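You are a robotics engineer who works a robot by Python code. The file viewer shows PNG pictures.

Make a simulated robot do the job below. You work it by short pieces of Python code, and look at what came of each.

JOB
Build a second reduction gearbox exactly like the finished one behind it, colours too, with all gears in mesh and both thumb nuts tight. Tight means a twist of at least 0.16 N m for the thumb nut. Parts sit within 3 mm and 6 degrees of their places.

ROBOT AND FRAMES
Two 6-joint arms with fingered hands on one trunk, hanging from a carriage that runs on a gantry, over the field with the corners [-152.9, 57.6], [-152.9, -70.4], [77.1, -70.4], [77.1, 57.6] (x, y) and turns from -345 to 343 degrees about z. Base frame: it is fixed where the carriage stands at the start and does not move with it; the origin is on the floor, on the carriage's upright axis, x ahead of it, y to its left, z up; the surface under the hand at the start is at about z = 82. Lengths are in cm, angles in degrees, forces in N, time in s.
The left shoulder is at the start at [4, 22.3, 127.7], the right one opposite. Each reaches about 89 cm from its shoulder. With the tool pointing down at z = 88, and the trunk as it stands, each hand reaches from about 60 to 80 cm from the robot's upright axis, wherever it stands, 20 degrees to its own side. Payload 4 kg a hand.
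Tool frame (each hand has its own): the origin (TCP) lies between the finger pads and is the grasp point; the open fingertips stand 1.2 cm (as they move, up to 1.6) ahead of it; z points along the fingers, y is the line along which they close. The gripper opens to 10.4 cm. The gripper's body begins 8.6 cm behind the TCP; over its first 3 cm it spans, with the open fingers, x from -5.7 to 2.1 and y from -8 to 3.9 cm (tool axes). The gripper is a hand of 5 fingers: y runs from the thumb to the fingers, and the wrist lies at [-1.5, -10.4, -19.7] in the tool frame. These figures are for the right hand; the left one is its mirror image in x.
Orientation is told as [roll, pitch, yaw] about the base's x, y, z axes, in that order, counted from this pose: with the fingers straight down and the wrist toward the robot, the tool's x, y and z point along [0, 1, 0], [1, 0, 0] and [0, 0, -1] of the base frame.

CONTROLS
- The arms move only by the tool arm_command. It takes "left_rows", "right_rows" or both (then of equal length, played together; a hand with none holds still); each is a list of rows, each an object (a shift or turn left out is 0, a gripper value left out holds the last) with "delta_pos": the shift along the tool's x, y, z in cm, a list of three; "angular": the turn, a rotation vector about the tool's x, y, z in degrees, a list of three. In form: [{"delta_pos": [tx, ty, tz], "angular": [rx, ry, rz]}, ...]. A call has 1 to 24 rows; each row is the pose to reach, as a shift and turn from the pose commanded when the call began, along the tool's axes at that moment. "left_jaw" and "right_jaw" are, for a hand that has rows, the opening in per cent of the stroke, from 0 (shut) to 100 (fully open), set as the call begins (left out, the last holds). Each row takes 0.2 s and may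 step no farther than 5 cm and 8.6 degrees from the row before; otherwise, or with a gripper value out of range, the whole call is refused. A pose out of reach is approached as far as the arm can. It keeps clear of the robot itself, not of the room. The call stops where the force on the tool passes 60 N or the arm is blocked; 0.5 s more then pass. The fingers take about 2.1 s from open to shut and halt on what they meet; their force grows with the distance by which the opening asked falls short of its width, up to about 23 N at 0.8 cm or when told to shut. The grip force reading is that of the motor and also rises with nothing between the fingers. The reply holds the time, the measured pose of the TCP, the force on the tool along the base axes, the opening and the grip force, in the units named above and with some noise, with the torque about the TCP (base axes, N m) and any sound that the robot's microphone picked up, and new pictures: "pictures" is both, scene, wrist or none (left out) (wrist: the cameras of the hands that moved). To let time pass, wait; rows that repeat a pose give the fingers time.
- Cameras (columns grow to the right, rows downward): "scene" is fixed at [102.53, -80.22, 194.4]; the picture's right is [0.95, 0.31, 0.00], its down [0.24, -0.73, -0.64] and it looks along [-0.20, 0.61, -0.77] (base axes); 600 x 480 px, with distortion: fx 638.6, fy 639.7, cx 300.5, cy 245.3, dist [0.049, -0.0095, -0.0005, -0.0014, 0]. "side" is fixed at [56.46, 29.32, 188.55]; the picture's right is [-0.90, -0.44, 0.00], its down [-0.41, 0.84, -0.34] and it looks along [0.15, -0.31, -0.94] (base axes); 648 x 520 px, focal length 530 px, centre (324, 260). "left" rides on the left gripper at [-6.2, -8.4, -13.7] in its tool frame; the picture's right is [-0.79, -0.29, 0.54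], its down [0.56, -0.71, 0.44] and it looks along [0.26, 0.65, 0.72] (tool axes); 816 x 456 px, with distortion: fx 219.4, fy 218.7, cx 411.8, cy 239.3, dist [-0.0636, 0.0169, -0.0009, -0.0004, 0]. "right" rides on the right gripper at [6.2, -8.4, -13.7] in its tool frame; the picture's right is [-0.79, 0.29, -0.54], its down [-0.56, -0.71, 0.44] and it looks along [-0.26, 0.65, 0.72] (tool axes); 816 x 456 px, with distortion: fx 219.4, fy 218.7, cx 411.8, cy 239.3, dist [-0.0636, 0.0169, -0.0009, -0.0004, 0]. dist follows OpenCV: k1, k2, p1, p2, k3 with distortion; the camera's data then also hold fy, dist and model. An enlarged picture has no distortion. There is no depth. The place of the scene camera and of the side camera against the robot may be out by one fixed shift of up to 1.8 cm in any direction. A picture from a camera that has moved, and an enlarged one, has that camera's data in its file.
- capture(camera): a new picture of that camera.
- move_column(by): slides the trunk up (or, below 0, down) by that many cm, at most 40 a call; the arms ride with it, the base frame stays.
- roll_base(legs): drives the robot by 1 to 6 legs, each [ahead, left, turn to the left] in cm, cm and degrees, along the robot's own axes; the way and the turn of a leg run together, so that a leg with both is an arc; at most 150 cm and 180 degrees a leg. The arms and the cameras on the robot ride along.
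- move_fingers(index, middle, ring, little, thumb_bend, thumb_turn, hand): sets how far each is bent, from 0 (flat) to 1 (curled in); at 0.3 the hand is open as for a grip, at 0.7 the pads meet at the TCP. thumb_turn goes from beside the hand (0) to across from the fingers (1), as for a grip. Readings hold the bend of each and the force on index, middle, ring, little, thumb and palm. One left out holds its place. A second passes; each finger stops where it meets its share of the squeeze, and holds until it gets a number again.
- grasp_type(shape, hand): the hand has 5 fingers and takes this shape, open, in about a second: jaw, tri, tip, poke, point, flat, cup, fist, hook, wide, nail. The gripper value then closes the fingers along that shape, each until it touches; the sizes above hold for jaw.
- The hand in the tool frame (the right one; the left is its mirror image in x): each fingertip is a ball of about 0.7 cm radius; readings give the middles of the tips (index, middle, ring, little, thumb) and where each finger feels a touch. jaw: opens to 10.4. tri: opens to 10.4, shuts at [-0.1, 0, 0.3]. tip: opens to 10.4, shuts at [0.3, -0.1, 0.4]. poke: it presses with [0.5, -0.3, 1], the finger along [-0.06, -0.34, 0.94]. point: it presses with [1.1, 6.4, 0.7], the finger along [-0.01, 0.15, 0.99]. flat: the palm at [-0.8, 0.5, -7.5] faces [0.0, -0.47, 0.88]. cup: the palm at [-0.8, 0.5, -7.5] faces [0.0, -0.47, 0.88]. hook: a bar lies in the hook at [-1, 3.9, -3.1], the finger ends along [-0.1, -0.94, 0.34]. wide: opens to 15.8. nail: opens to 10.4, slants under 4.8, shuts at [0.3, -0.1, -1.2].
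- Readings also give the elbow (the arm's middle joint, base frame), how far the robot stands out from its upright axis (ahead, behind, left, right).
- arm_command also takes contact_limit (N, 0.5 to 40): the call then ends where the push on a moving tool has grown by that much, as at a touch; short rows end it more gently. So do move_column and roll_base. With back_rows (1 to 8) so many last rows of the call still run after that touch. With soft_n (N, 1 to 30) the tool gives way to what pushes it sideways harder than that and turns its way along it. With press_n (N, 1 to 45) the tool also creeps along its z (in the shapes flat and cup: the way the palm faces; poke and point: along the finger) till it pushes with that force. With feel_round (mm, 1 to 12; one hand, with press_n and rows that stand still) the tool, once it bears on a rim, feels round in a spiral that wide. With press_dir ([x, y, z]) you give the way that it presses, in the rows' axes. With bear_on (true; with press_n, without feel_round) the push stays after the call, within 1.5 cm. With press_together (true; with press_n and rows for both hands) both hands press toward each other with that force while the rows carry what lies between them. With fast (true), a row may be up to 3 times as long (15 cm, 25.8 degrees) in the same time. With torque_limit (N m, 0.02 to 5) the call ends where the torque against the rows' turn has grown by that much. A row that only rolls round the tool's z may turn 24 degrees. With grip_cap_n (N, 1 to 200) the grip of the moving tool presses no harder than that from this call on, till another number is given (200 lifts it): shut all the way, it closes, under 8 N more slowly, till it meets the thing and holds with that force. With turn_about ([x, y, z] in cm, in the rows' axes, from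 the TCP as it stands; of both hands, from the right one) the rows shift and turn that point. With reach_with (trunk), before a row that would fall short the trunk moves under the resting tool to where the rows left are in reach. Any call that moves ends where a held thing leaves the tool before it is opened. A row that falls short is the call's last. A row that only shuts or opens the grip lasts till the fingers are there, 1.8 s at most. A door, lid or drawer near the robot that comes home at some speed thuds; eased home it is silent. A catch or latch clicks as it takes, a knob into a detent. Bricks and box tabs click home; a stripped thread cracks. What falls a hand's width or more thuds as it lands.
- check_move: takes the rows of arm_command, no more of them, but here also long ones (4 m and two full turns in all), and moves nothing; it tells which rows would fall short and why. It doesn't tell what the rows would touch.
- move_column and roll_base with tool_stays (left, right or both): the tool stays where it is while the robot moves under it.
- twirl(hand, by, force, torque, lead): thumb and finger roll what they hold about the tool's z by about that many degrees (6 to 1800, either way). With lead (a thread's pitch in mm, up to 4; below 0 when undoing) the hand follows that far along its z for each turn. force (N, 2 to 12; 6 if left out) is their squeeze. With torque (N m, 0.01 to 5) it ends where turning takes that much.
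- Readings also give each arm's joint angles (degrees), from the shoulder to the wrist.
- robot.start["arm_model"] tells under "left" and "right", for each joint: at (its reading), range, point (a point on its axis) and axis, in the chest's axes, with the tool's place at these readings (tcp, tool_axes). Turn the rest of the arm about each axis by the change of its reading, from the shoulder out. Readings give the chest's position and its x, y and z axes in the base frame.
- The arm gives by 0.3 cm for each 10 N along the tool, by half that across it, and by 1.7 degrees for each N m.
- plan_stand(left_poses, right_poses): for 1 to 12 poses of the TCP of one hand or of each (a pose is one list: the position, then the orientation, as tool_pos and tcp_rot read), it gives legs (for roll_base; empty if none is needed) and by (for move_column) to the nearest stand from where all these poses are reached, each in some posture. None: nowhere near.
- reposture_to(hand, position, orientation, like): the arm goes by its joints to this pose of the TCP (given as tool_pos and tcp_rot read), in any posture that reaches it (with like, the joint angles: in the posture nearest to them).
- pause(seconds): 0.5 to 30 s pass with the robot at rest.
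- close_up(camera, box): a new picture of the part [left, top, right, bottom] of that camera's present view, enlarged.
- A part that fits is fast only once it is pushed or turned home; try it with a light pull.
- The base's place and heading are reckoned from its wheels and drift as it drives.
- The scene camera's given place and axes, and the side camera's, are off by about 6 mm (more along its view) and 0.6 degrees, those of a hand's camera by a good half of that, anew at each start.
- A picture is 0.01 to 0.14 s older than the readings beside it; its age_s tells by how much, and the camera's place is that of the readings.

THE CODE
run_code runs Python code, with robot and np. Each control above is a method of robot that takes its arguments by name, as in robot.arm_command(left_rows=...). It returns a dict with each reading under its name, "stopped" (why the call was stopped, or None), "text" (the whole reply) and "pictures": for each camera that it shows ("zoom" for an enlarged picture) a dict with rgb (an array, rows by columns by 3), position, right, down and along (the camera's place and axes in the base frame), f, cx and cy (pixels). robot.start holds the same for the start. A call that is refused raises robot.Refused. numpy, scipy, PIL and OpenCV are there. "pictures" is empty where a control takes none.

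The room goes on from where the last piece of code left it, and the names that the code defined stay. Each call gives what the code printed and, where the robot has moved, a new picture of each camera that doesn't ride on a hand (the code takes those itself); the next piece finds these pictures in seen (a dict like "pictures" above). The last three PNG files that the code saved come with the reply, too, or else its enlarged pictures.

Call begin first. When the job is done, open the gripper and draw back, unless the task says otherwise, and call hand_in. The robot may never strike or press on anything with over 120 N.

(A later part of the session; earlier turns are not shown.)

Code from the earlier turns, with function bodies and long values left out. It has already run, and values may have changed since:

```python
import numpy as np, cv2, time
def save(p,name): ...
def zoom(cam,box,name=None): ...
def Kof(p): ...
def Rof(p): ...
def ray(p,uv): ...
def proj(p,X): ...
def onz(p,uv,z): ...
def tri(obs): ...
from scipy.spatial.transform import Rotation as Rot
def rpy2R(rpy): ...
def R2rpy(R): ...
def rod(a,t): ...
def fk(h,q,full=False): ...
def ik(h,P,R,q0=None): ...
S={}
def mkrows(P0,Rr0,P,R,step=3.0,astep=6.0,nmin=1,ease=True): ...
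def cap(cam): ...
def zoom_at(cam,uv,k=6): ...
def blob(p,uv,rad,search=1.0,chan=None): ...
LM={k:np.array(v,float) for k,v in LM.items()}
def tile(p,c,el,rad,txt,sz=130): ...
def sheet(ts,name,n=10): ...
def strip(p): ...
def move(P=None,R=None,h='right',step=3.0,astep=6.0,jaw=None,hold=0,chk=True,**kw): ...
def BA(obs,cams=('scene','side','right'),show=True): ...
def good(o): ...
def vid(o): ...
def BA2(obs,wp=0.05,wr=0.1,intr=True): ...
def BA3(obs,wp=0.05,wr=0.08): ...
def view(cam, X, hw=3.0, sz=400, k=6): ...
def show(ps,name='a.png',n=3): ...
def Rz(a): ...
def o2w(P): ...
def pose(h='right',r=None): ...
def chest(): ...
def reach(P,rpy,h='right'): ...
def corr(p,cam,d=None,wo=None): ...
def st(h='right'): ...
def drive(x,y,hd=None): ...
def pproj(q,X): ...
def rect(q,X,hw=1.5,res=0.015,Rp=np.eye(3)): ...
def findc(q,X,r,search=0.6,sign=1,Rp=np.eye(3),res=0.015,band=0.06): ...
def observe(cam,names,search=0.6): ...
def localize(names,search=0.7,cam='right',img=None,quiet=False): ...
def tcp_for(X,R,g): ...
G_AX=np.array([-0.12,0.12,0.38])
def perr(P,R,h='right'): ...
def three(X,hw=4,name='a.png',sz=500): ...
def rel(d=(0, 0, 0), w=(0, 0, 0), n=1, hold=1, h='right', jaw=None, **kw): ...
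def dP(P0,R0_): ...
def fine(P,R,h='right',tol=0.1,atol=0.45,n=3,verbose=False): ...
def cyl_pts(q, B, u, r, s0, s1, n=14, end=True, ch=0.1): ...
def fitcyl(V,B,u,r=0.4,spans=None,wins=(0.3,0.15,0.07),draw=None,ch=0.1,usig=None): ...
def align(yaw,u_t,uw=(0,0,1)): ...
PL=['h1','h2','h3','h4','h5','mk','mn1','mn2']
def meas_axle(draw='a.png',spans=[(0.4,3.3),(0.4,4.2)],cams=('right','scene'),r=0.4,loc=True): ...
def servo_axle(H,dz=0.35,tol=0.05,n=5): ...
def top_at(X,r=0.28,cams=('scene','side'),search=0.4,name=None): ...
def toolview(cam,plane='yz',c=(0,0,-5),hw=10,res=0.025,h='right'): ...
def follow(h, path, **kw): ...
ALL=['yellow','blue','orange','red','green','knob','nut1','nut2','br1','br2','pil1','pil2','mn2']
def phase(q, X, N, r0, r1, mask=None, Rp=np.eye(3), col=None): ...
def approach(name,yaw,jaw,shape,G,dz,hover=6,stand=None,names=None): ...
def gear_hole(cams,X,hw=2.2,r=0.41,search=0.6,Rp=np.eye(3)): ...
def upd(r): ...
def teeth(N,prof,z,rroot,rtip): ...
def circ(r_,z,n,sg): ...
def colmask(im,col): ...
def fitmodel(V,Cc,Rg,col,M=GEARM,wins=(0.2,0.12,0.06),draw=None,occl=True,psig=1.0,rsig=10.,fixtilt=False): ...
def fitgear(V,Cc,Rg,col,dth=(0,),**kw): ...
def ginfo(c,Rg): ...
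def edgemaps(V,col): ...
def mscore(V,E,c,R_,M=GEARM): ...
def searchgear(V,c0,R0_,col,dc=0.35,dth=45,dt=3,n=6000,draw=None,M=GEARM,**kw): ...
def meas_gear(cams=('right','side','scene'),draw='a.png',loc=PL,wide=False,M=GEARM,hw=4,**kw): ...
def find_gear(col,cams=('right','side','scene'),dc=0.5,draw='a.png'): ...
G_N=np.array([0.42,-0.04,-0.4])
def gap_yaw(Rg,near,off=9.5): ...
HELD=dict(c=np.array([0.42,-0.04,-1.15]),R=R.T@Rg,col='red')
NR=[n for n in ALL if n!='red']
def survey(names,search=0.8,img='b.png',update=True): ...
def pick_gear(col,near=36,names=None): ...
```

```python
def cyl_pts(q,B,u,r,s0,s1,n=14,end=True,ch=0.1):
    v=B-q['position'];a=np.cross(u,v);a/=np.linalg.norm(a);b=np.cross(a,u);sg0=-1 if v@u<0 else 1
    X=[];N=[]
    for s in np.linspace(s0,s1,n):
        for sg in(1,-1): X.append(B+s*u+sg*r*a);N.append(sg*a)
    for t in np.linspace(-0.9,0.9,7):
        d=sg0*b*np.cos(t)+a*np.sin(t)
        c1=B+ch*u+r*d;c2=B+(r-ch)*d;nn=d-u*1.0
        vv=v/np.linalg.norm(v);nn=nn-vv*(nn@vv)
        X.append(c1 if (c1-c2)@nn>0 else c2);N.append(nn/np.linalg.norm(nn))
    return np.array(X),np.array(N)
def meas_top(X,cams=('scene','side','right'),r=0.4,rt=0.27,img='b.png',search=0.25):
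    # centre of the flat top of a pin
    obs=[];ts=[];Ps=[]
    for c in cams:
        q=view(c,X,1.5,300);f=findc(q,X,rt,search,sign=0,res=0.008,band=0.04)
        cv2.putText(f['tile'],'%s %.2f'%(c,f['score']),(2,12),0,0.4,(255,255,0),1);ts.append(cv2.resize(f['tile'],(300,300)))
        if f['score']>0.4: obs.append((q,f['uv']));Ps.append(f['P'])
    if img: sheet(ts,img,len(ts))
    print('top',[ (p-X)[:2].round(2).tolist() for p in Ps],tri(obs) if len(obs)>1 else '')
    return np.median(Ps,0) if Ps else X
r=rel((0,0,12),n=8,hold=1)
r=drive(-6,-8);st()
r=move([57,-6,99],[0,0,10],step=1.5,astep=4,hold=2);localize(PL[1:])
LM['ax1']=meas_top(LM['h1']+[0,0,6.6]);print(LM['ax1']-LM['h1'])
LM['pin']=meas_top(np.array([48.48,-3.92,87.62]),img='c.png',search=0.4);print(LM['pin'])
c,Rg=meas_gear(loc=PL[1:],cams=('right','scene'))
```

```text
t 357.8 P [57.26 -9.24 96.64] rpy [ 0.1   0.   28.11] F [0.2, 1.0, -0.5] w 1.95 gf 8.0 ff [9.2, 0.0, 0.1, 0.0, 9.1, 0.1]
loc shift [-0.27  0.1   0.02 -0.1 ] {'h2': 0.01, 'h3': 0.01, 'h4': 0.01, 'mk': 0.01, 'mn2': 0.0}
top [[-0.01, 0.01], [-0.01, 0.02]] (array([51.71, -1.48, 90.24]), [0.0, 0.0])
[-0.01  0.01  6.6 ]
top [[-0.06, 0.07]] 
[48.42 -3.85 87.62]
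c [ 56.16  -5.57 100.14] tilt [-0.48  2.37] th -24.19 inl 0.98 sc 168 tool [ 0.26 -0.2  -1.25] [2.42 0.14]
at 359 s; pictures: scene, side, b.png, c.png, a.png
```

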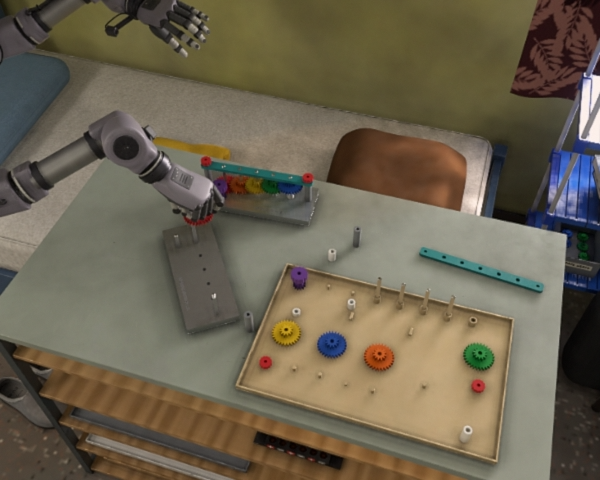

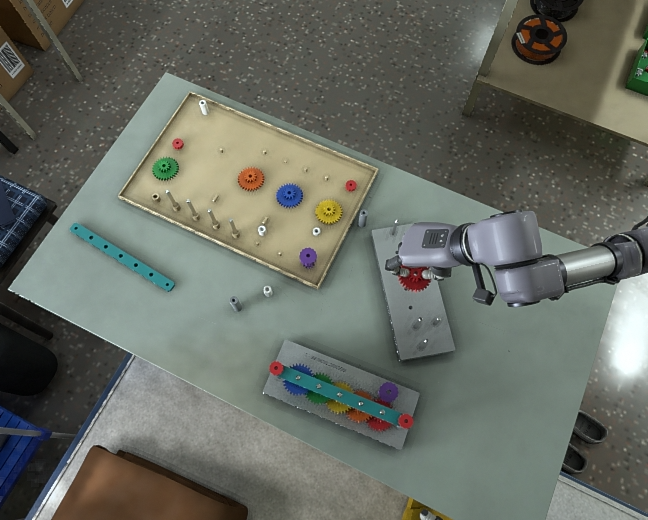

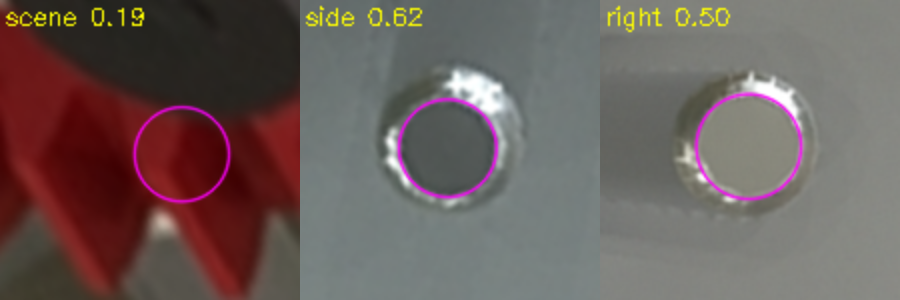

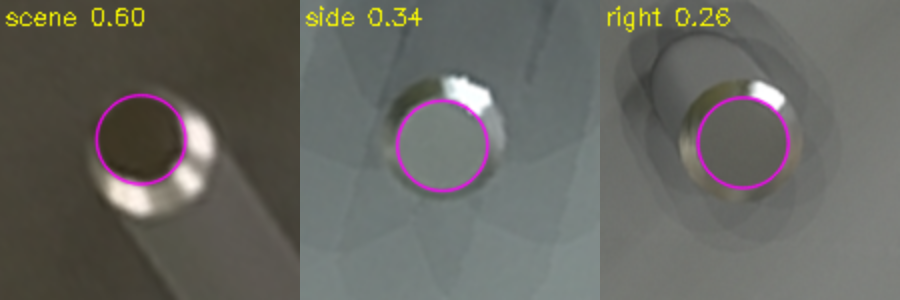

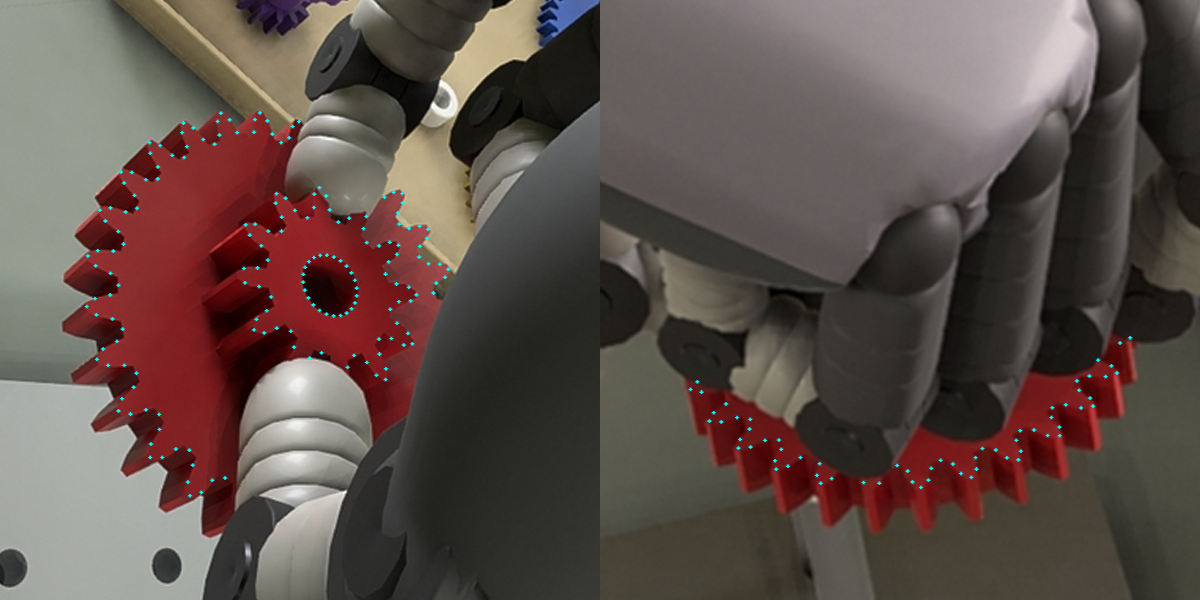

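```python
def servo_gear(T,dz=0.35,tol=0.06,n=6,th=None,loc=PL[1:],L=1.8,cams=('right','side','scene'),**kw):
    for i in range(n):
        c,Rg=meas_gear(loc=loc,cams=cams,**kw);u=Rg[:,2];B=c-L*u
        e=T+[0,0,dz]-B;w=np.degrees(np.cross(u,[0,0,1]))
        if np.linalg.norm(w)<0.6: w=np.zeros(3)
        if th is not None:
            a=th(Rg)
            if abs(a)>0.6: w[2]=a
        print('   e',e,'w',w)
        if (np.hypot(*e[:2])<tol and abs(e[2])<0.25 and np.linalg.norm(w)<1.0): return True
        if i==n-1: break
        P,R=pose();e=e-(Rot.from_rotvec(w,degrees=True).apply(B-P)-(B-P))
        if abs(e[2])<0.15: e[2]=0
        rel(e,w,n=max(2,int(np.linalg.norm(e)/0.5),int(np.linalg.norm(w)/2)),hold=2)
    return False
Rt=align(-6,HELD['R'][:,2]);Pt=tcp_for(LM['ax1']+[0,0,1.8+2.0],Rt,HELD['c'])
r=move(Pt+[0,0,1.5],Rt,step=1.2,astep=3,hold=0);r=move(Pt,Rt,step=0.6,hold=2)
print(servo_gear(LM['ax1']))
P0=pose()[0]
r=rel((0,0,-1.6),n=10,hold=2,contact_limit=3);print(pose()[0]-P0,S.get('right_mean force'));st()
c,Rg=meas_gear(loc=PL[1:])
```

```text
c [51.64 -1.54 93.85] tilt [ 0.02 -0.46] th -40.36 inl 0.98 sc 279 tool [ 0.39 -0.29 -1.04] [2.44 0.17]
   e [ 0.07  0.05 -1.48] w [0. 0. 0.]
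c [51.76 -1.52 92.39] tilt [-0.55 -0.22] th -40.27 inl 0.95 sc 273 tool [ 0.24 -0.2  -1.12] [ 2.62 -0.32]
   e [-0.07  0.03 -0.02] w [0. 0. 0.]
c [51.64 -1.46 92.32] tilt [-0.19 -0.28] th -40.32 inl 0.97 sc 273 tool [ 0.26 -0.33 -1.08] [2.6  0.05]
   e [ 0.06 -0.03  0.05] w [0. 0. 0.]
c [51.76 -1.52 92.29] tilt [-0.34 -0.22] th -40.28 inl 0.96 sc 272 tool [ 0.39 -0.26 -1.08] [ 2.64 -0.22]
   e [-0.06  0.04  0.08] w [0. 0. 0.]
c [51.75 -1.53 92.29] tilt [-0.37 -0.27] th -40.30 inl 0.97 sc 275 tool [ 0.4  -0.26 -1.08] [ 2.59 -0.14]
   e [-0.06  0.04  0.08] w [0. 0. 0.]
c [51.61 -1.48 92.26] tilt [-0.58 -0.21] th -40.23 inl 0.89 sc 243 tool [ 0.43 -0.25 -1.26] [ 2.63 -0.45]
   e [ 0.08 -0.01  0.11] w [-0.21  0.58  0.  ]
False
[-0.02 -0.17 -1.53] [-0.03, 0.08, -0.54]
t 369.4 P [51.8  -2.04 89.45] rpy [ 2.9  -0.1  -6.31] F [0.2, 0.4, -0.5] w 1.95 gf 8.5 ff [9.3, 0.0, 0.1, 0.0, 9.2, 0.0]
c [51.6  -1.47 90.8 ] tilt [-0.28 -0.1 ] th -40.36 inl 0.93 sc 251 tool [ 0.44 -0.27 -1.25] [ 2.76 -0.17]
at 369 s; pictures: scene, side, a.png
```

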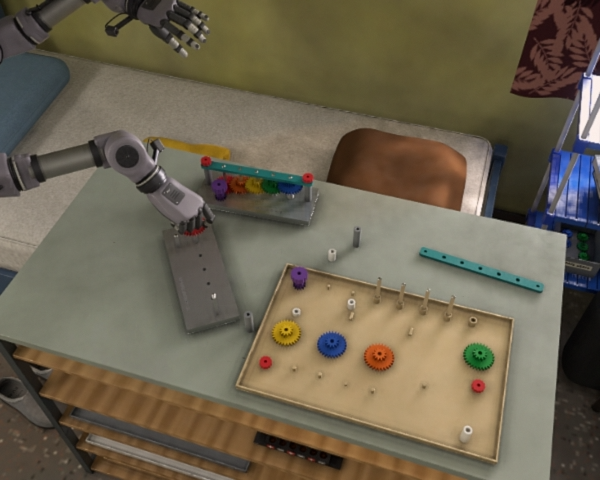

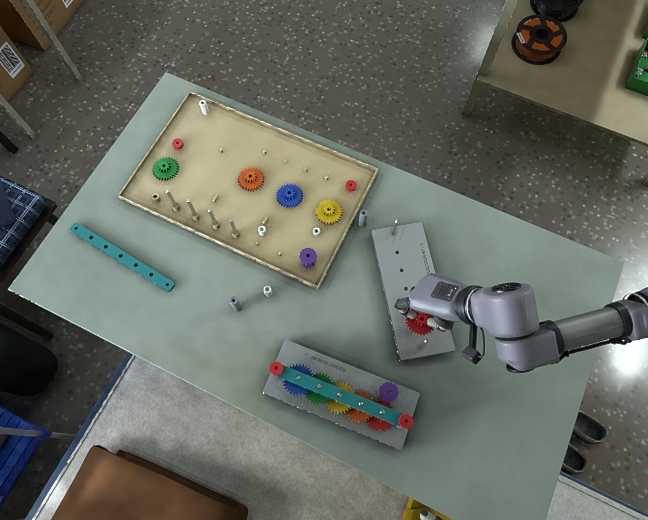

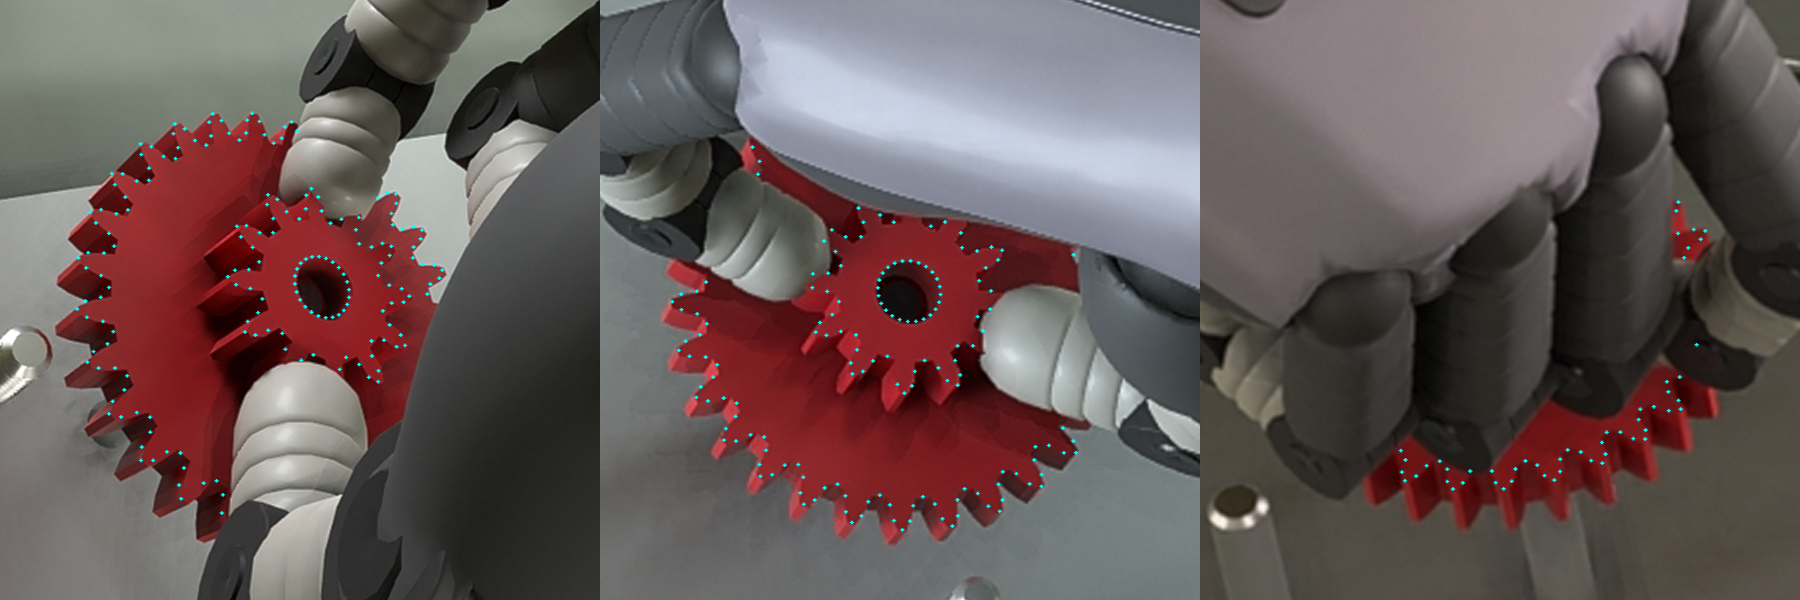

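```python
r=rel((0.08,0,-3.0),n=12,hold=2,contact_limit=4);st();print(S.get('right_mean force'),S.get('right_touch'))
c,Rg=meas_gear(loc=PL[1:])
if not r['stopped']:
    e=LM['h1']-c
    r=rel((e[0]*0.7,e[1]*0.7,85.75-c[2]),n=10,hold=2,contact_limit=4);st();print(S.get('right_mean force'),S.get('right_touch'))
    c,Rg=meas_gear(loc=PL[1:])
show([view(k,LM['h1']+[0,0,3.5],7,600) for k in('right','left','scene')],'b.png')
```

```text
t 372.4 P [51.79 -1.82 86.49] rpy [ 2.9  -0.2  -6.27] F [0.1, 0.3, -0.2] w 1.95 gf 8.2 ff [9.3, 0.0, 0.0, 0.0, 9.2, 0.0]
[0.05, 0.04, -0.13] [[0.5, 0.96, -0.89], None, None, None, [0.1, -1.61, -1.19]]
c [51.62 -1.67 87.74] tilt [-1.58 -0.65] th -39.32 inl 0.91 sc 106 tool [ 0.37 -0.14 -1.21] [ 2.08 -1.3 ]
t 375.0 P [51.94 -1.86 84.56] rpy [ 2.9  -0.2  -6.27] F [-0.7, -0.6, -0.2] w 1.9 gf 8.7 ff [10.2, 0.1, 0.1, 0.0, 10.4, 0.0]
[0.14, -0.21, -0.52] [[0.47, 1.01, -0.78], None, None, None, [0.12, -1.65, -1.18]]
c [51.65 -1.5  85.75] tilt [-2.66  1.12] th -39.00 inl 0.86 sc 115 tool [ 0.22 -0.44 -1.19] [ 3.71 -2.57]
at 375 s; pictures: scene, side, a.png, b.png
```

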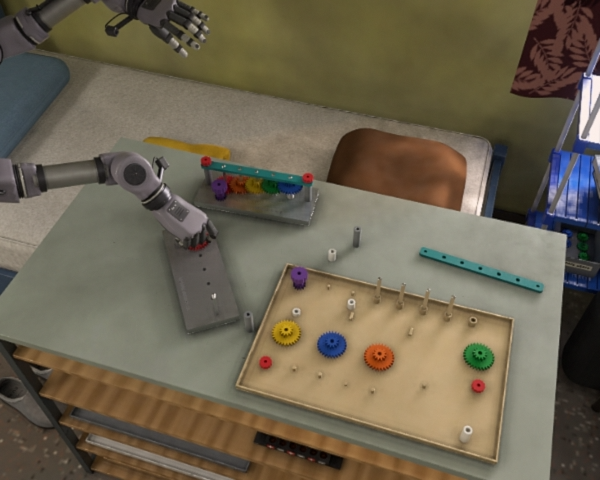

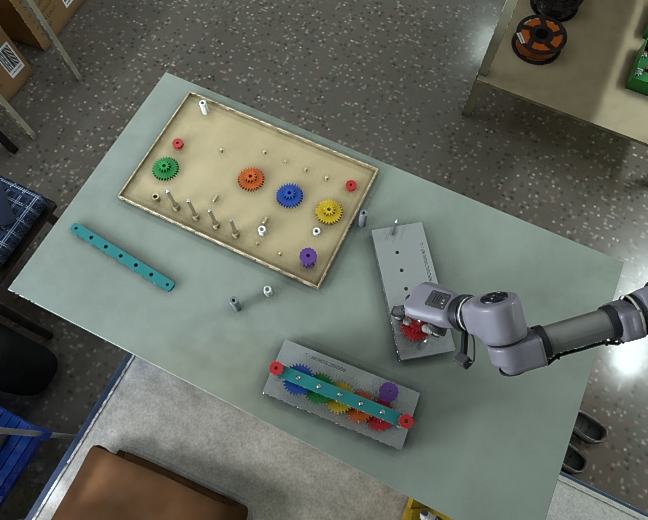

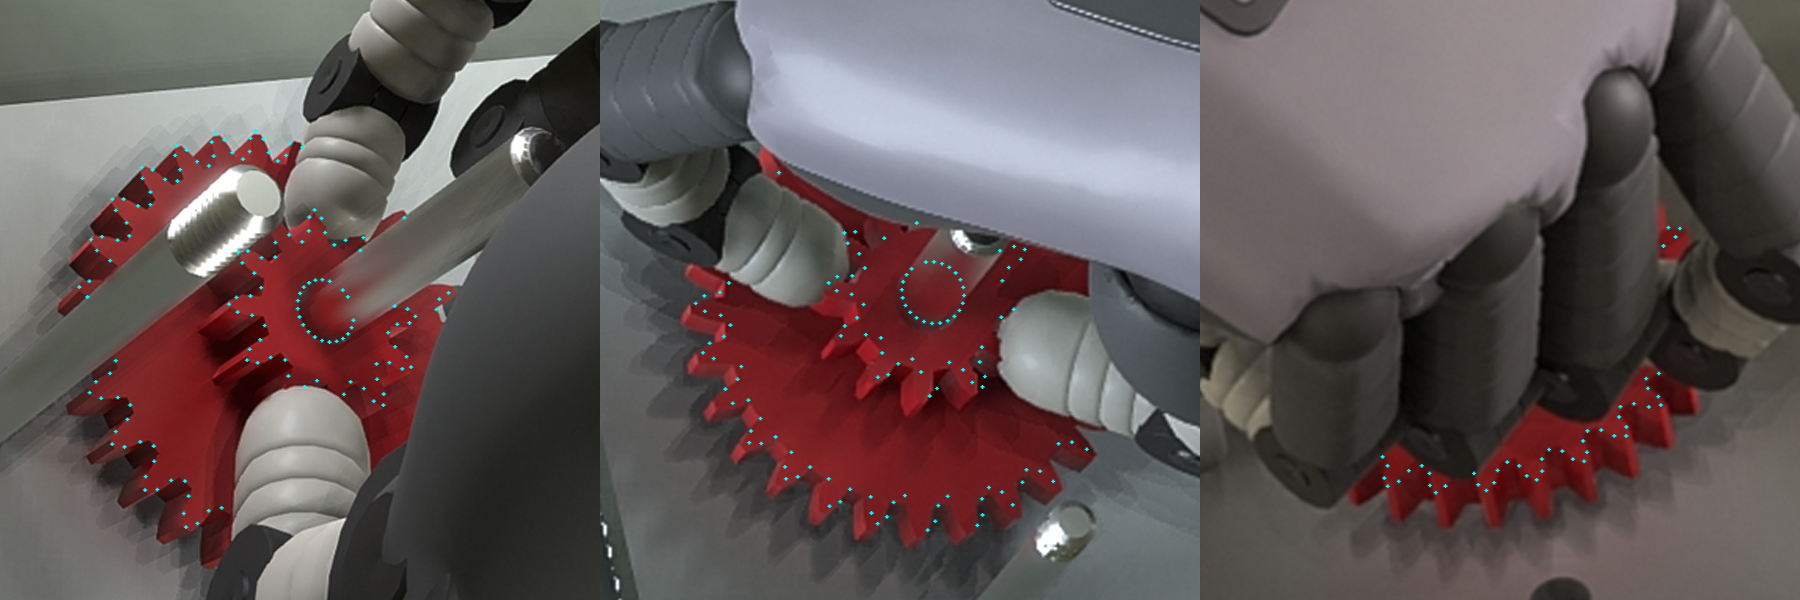

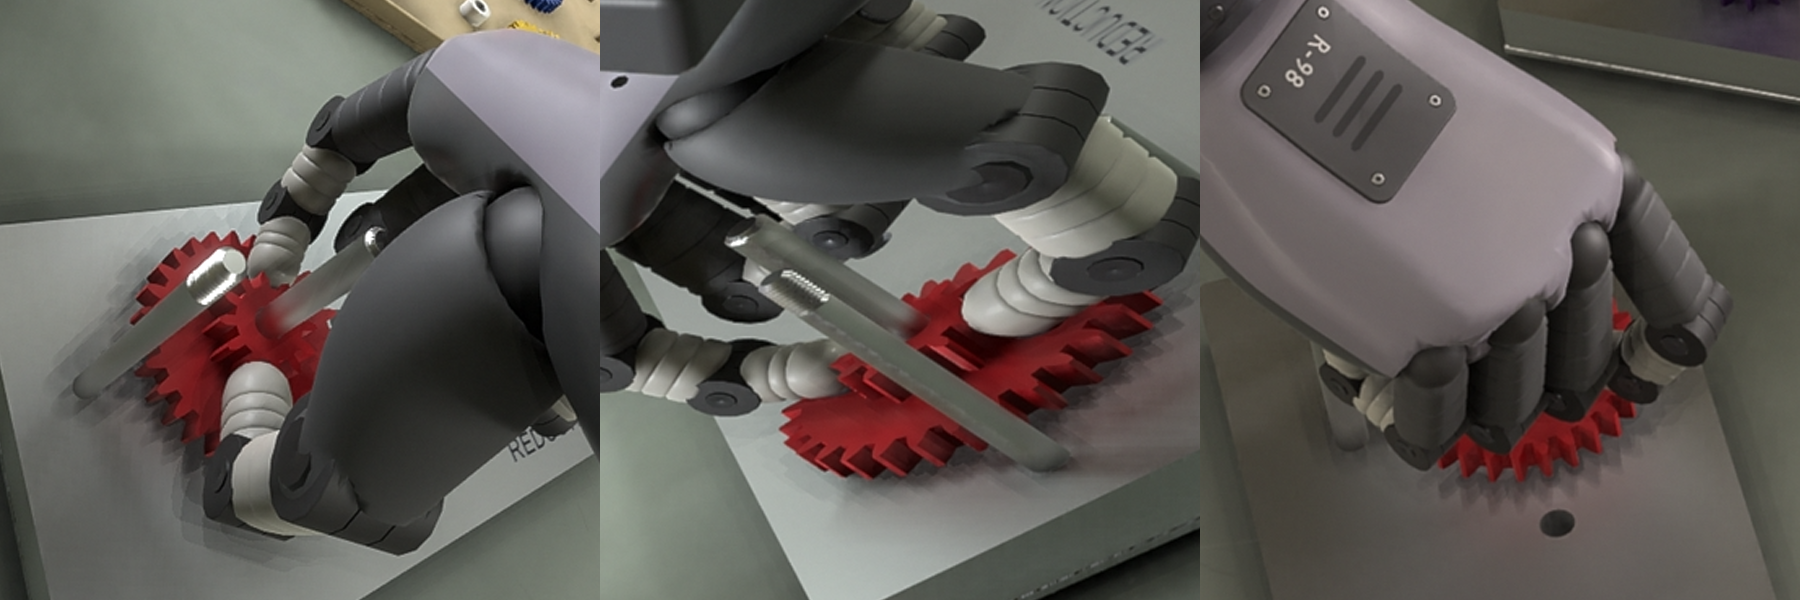

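```python
r=rel((0,0,-0.6),n=6,hold=1,contact_limit=3);st()
r=rel(jaw=33,hold=5);st();print(S.get('right_touch'))
r=rel((0,0,8),n=12,hold=1,contact_limit=5);r=rel((0,0,5),n=3,hold=0)
r=move([62,-8,101],[0,0,36],step=2,hold=2);localize(PL[1:])
GP={}
def check_gear(col,k,th0=None,cams=('right','side','scene'),draw='a.png'):
    X=LM['h%d'%k]+[0,0,0.9*(k-1)+1.8];V=[view(c,X-[0,0,0.6],4.2,600) for c in cams]
    if th0 is None: c,Rg,inl,sc=searchgear(V,X,np.eye(3),col,dc=0.06,dt=0.5,n=1500,draw=draw)
    else: c,Rg,inl,sc=searchgear(V,X,Rz(th0),col,dc=0.1,dt=1,dth=5,n=800,draw=draw)
    print(col,ginfo(c,Rg),'off',c-X,'inl %.2f sc %d'%(inl,sc));GP[col]=np.degrees(np.arctan2(Rg[1,0],Rg[0,0]));return c,Rg
check_gear('red',1);survey(['h2','h3','h4'],update=False)
```

```text
STOPPED: stopped in row 5 (right hand): the force on the tool changed by as much as was asked; the commanded pose now l
t 376.6 P [52.11 -1.55 84.45] rpy [ 2.9  -0.1  -6.27] F [-1.0, -0.3, 0.6] w 1.94 gf 8.0 ff [10.8, 0.1, 0.0, 0.0, 12.2, 0.0]
t 378.8 P [52.11 -1.54 84.43] rpy [ 2.9  -0.1  -6.27] F [0.1, -0.1, -0.4] w 3.61 gf 0.2 ff [0.0, 0.0, 0.0, 0.0, 0.0, 0.0]
None
loc shift [-0.12 -0.25 -0.09 -0.03] {'h2': 0.01, 'h3': 0.0, 'h4': 0.01, 'h5': 0.01, 'mk': 0.0, 'mn1': 0.0, 'mn2': 0.01}
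red c [51.76 -1.44 85.41] tilt [ 0.1  -0.15] th -40.48 off [ 0.04  0.05 -0.  ] inl 0.96 sc 538
h2 [54.1  -4.78 83.62] moved [-0.  0.  0.] 2 [0. 0. 0.]
h3 [56.49 -8.06 83.62] moved [0. 0. 0.] 2 [-0.    0.02  0.  ]
h4 [ 58.87 -11.35  83.62] moved [ 0. -0.  0.] 2 [-0.    0.01  0.  ]
at 386 s; pictures: scene, side, a.png, b.png
```

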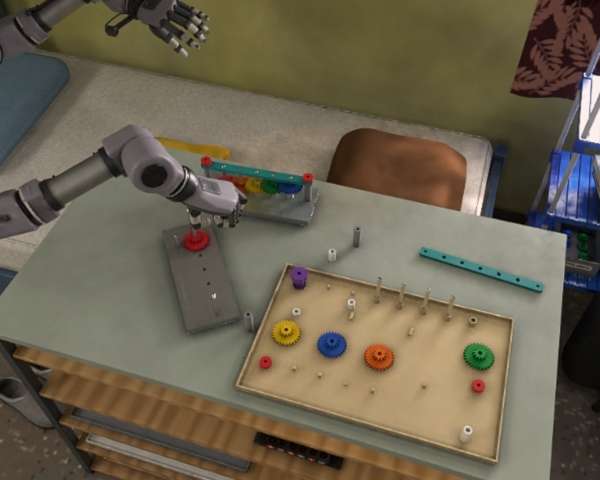

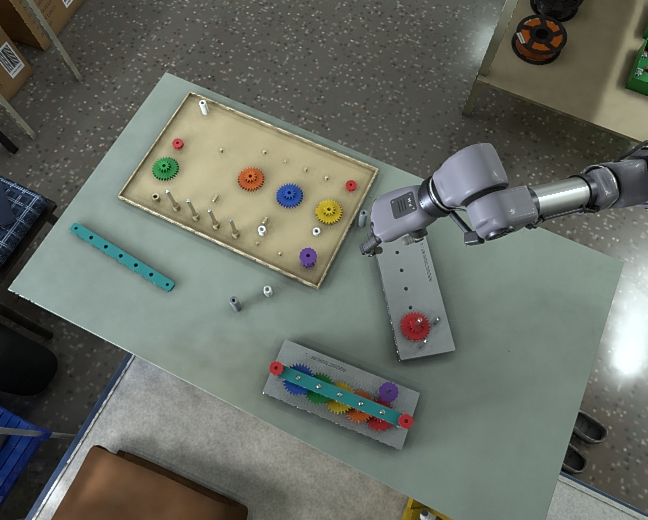

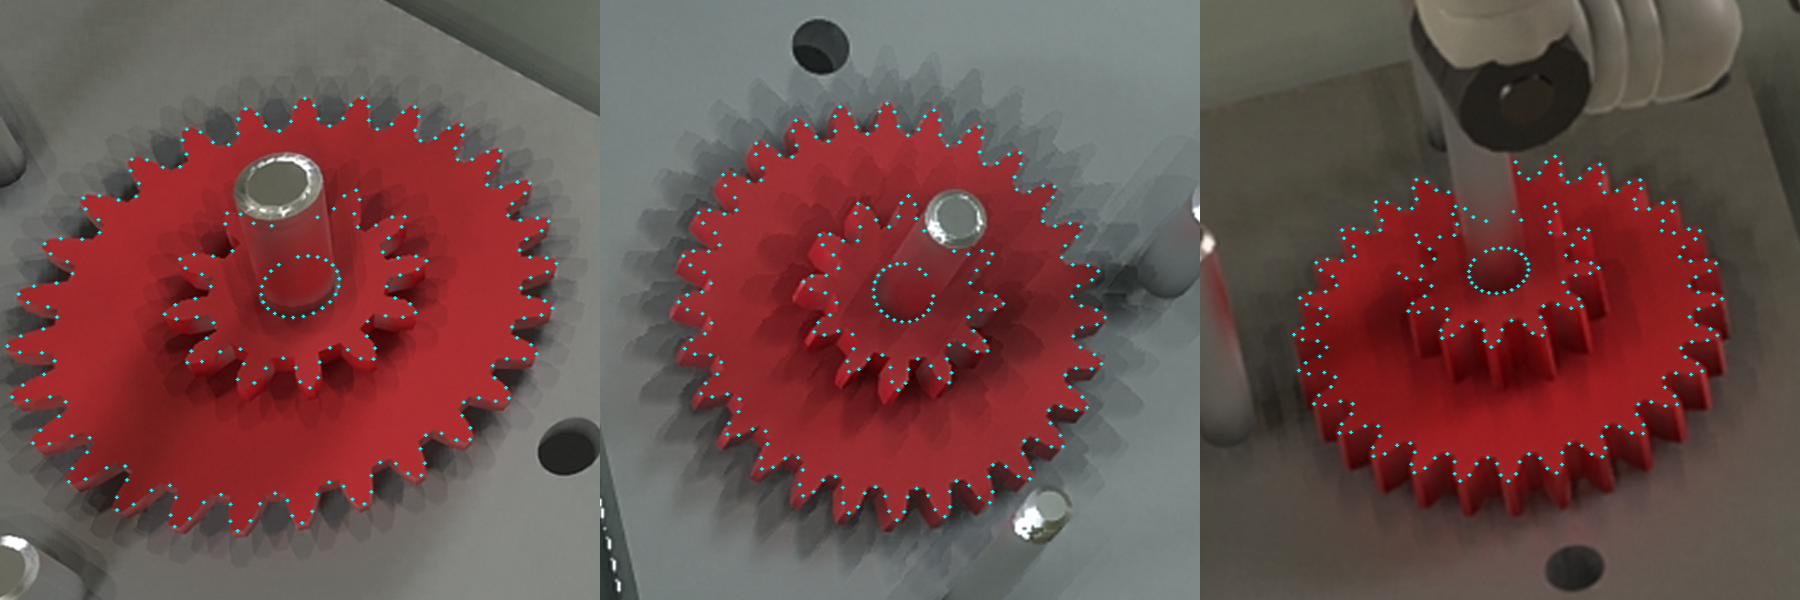

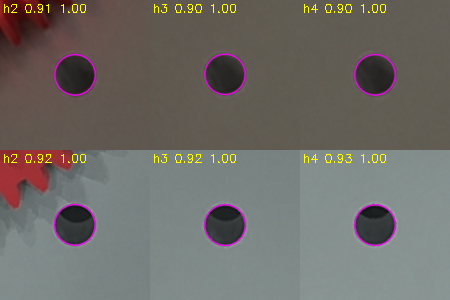

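```python
ALL.remove('red')
def pick_axle(n,yaw=55,names=None):
    names=names or ALL;X=LM[n]
    upd(robot.grasp_type(shape='tri',hand='right'))
    C,_=chest();move([C[0]+65,C[1]+2,101],[0,0,yaw],jaw=28)
    drive(X[0]-64,X[1]-2)
    Rp=rpy2R([0,0,yaw]);Pg=tcp_for(X-[0,0,1.4],Rp,G_AX)
    move(Pg+[0,0,6],Rp,step=2,hold=2);localize(names)
    LM[n]=X=meas_top(X,search=0.5,img='c.png');Pg=tcp_for(X-[0,0,1.4],Rp,G_AX)
    move(Pg+[0,0,3.5],Rp,step=1.5,hold=2);fine(Pg+[0,0,3.5],Rp,tol=0.15)
    r=move(Pg,Rp,step=0.8,hold=2,contact_limit=4);assert not r['stopped']
    localize(names,search=0.4);fine(Pg,Rp)
    r=rel(jaw=0,hold=6,grip_cap_n=11);st();print(S['right_fingertips'])
    assert max(S['right_finger forces'])>3
    r=rel((0,0,2.4),n=6,hold=1);r=rel((0,0,7),n=5,hold=2);st()
    localize(names,search=0.4,quiet=True);P,R=pose();V=[view(c,P+[0,0,-4],5,500) for c in('right','scene','side')]
    B,u,inl=fitcyl(V,P+R@[-0.1,-0.1,6.75],R@[-0.04,0.08,-1],spans=[(0.4,3),(0.4,3.5),(0.4,3.5)],wins=(0.45,0.3,0.15,0.07),draw='a.png')
    HELD.clear();HELD.update(b=R.T@(B-P),u=R.T@u);print(HELD,inl)
pick_axle('a4')
```

```text
loc shift [0.25 0.15 0.01 0.  ] {'green': 0.01, 'nut2': 0.0, 'br1': 0.02, 'pil2': 0.01}
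top [[-0.11, -0.08], [-0.06, -0.14], [-0.06, -0.12]] (array([109.07,  -3.68,  90.07]), [0.01, 0.01, 0.01])
loc shift [ 0.01 -0.01  0.01 -0.05] {'green': 0.01, 'nut2': 0.01, 'br1': 0.01}
t 400.7 P [108.92  -3.79  88.96] rpy [ 0.1  -0.1  54.96] F [-1.3, 0.3, 0.5] w 0.07 gf 11.3 ff [6.4, 4.8, 0.0, 0.0, 9.4, 0.0]
[[0.6, 0.73, 0.44], [-1.01, 0.47, 0.33], [-2.73, -0.47, -6.51], [-4.31, -0.77, -6.98], [-0.03, -0.68, 0.17]]
t 403.8 P [108.98  -3.71  98.33] rpy [ 0.1  -0.1  54.96] F [-0.1, -0.5, -0.7] w 0.07 gf 11.2 ff [6.6, 5.9, 0.0, 0.0, 9.2, 0.0]
{'b': array([-0.25, -0.12,  6.77]), 'u': array([-0.01,  0.09, -1.  ])} 0.9523809523809523
at 404 s; pictures: scene, side, c.png, a.png
```

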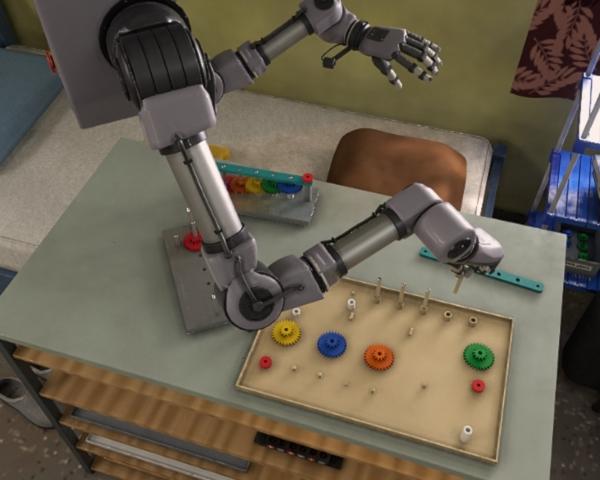

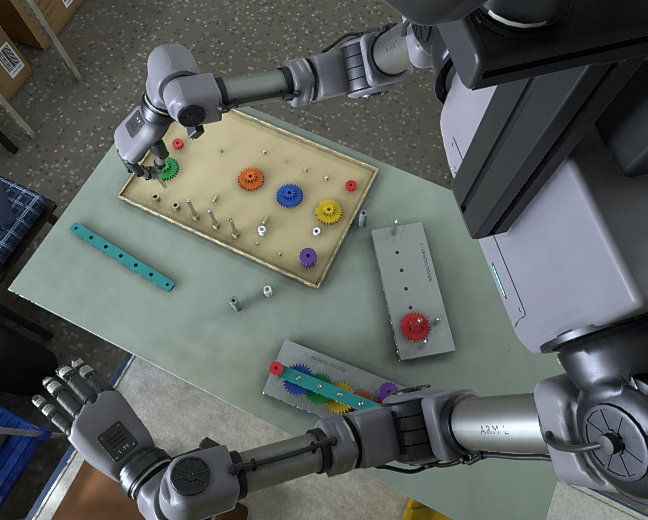

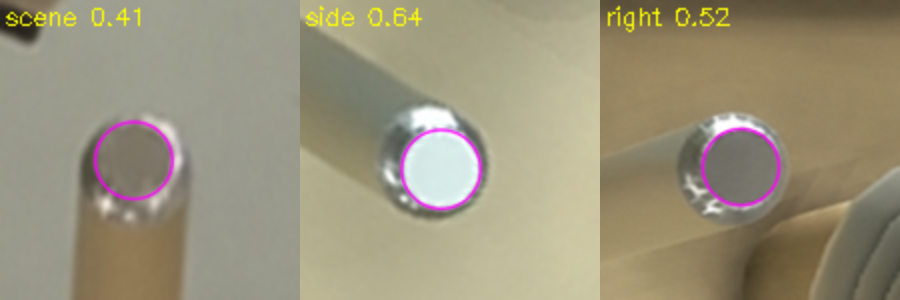

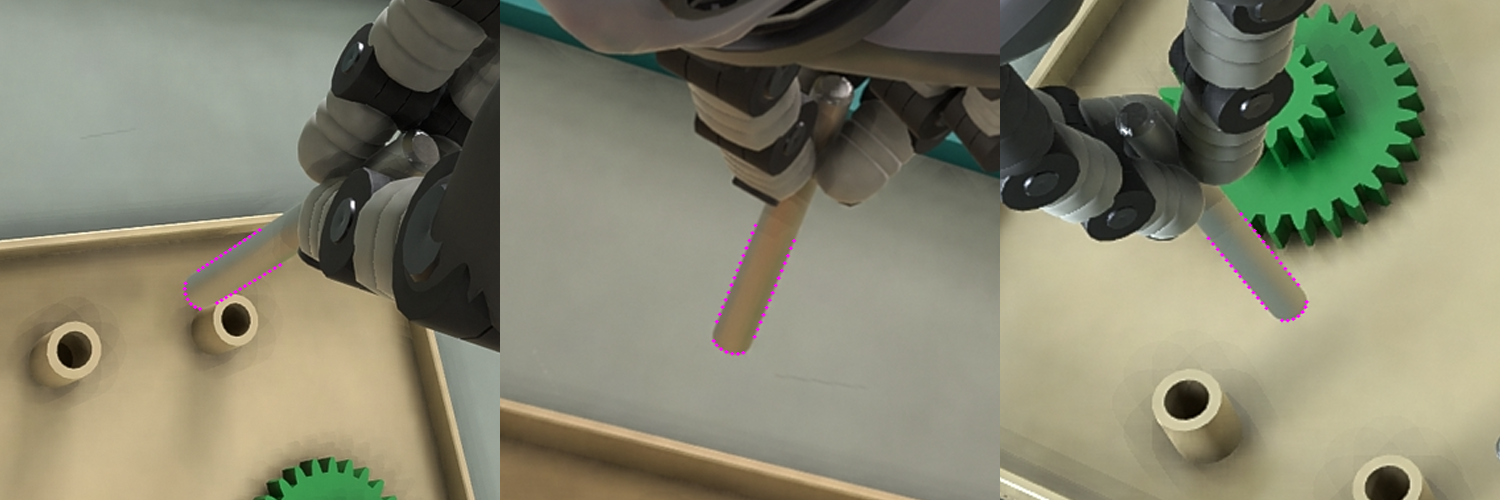

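```python
def plate_ok(names):
    o,t=observe('side',names,1.0);d=[x['P']-LM[x['n']] for x in o if x['ok']]
    if not d:
        o,t=observe('scene',names,1.0);d=[x['P']-LM[x['n']] for x in o if x['ok']]
    print('plate check',np.round(d,2).tolist());assert d and np.abs(np.median(d,0)).max()<0.06
def servo_axle(H,dz=0.35,tol=0.075,n=6,**kw):
    for i in range(n):
        B,u=meas_axle(**kw)
        e=H+[0,0,dz]-B;w=np.degrees(np.cross(u,[0,0,1]))
        if np.hypot(*e[:2])<tol and abs(e[2])<0.25 and np.linalg.norm(w)<1.2: return True
        if i==n-1: break
        if np.linalg.norm(w)<0.8: w=np.zeros(3)
        P,R=pose();e=e-(Rot.from_rotvec(w,degrees=True).apply(B-P)-(B-P))
        if abs(e[2])<0.15: e[2]=0
        rel(e*[0.7,0.7,1] if np.hypot(*e[:2])<0.15 else e,w,n=max(2,int(np.linalg.norm(e)/0.5),int(np.linalg.norm(w)/1.5)),hold=2)
    return np.hypot(*e[:2])<0.12 and abs(e[2])<0.3
def to_plate(z=102,stand=(-6,-8)):
    P,R=pose();move([P[0],P[1],z],R,step=2);drive(*stand)
def place_axle(k,yaw=30):
    H=LM['h%d'%k]
    Rt=align(yaw,HELD['u']);Pt=tcp_for(H+[0,0,10],Rt,HELD['b'])
    move(Pt,Rt,step=1.5,astep=4,hold=2);localize(PL)
    meas_axle()
    Rt=align(yaw,HELD['u']);Pt=tcp_for(H+[0,0,2.2],Rt,HELD['b']);r=move(Pt,Rt,step=1.0,hold=2,contact_limit=4);assert not r['stopped']
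    ok=servo_axle(H);assert ok
    P0=pose()[0];r=rel((0,0,-2.3),n=16,hold=1,contact_limit=4);d=pose()[0]-P0;print('sank',d);st()
    return d
to_plate();plate_ok(['h2','h3','h4','h5'])
PL=['h2','h3','h4','h5','mk','mn1','mn2']
d=place_axle(2)
show([view(c,LM['h2']+[0,0,2],5,500) for c in('right','scene','left')],'b.png')
```

```text
plate check [[-0.0, 0.0, 0.0], [0.0, -0.0, 0.0]]
loc shift [-0.26  0.06 -0.13 -0.09] {'h2': 0.01, 'h3': 0.01, 'h4': 0.01, 'h5': 0.0, 'mk': 0.0, 'mn1': 0.01, 'mn2': 0.01}
B [53.72 -4.77 93.43] tilt [0.47 0.94] inl 0.94 tool [-0.35 -0.24  6.71] [0.18 6.06]
B [54.16 -4.85 85.72] tilt [-0.5   0.39] inl 0.97 tool [-0.35 -0.16  6.88] [0.49 5.75]
B [54.18 -4.88 84.01] tilt [-0.38  0.45] inl 0.99 tool [-0.23 -0.34  6.71] [0.28 6.08]
B [54.15 -4.87 84.01] tilt [-0.47  0.44] inl 1.00 tool [-0.23 -0.32  6.71] [0.31 5.9 ]
B [54.12 -4.76 83.99] tilt [-0.47  0.51] inl 0.96 tool [-0.38 -0.24  6.78] [0.38 5.94]
STOPPED: stopped in row 15 (right hand): the force on the tool changed by as much as was asked; the commanded pose now 
sank [-0.09 -0.07 -1.88]
t 419.8 P [53.41 -4.71 88.87] rpy [-0.2  -6.2  29.98] F [-0.4, -0.2, 0.4] w 0.01 gf 11.1 ff [7.9, 8.2, 0.0, 0.0, 9.7, 0.0]
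at 420 s; pictures: scene, side, a.png, b.png
```

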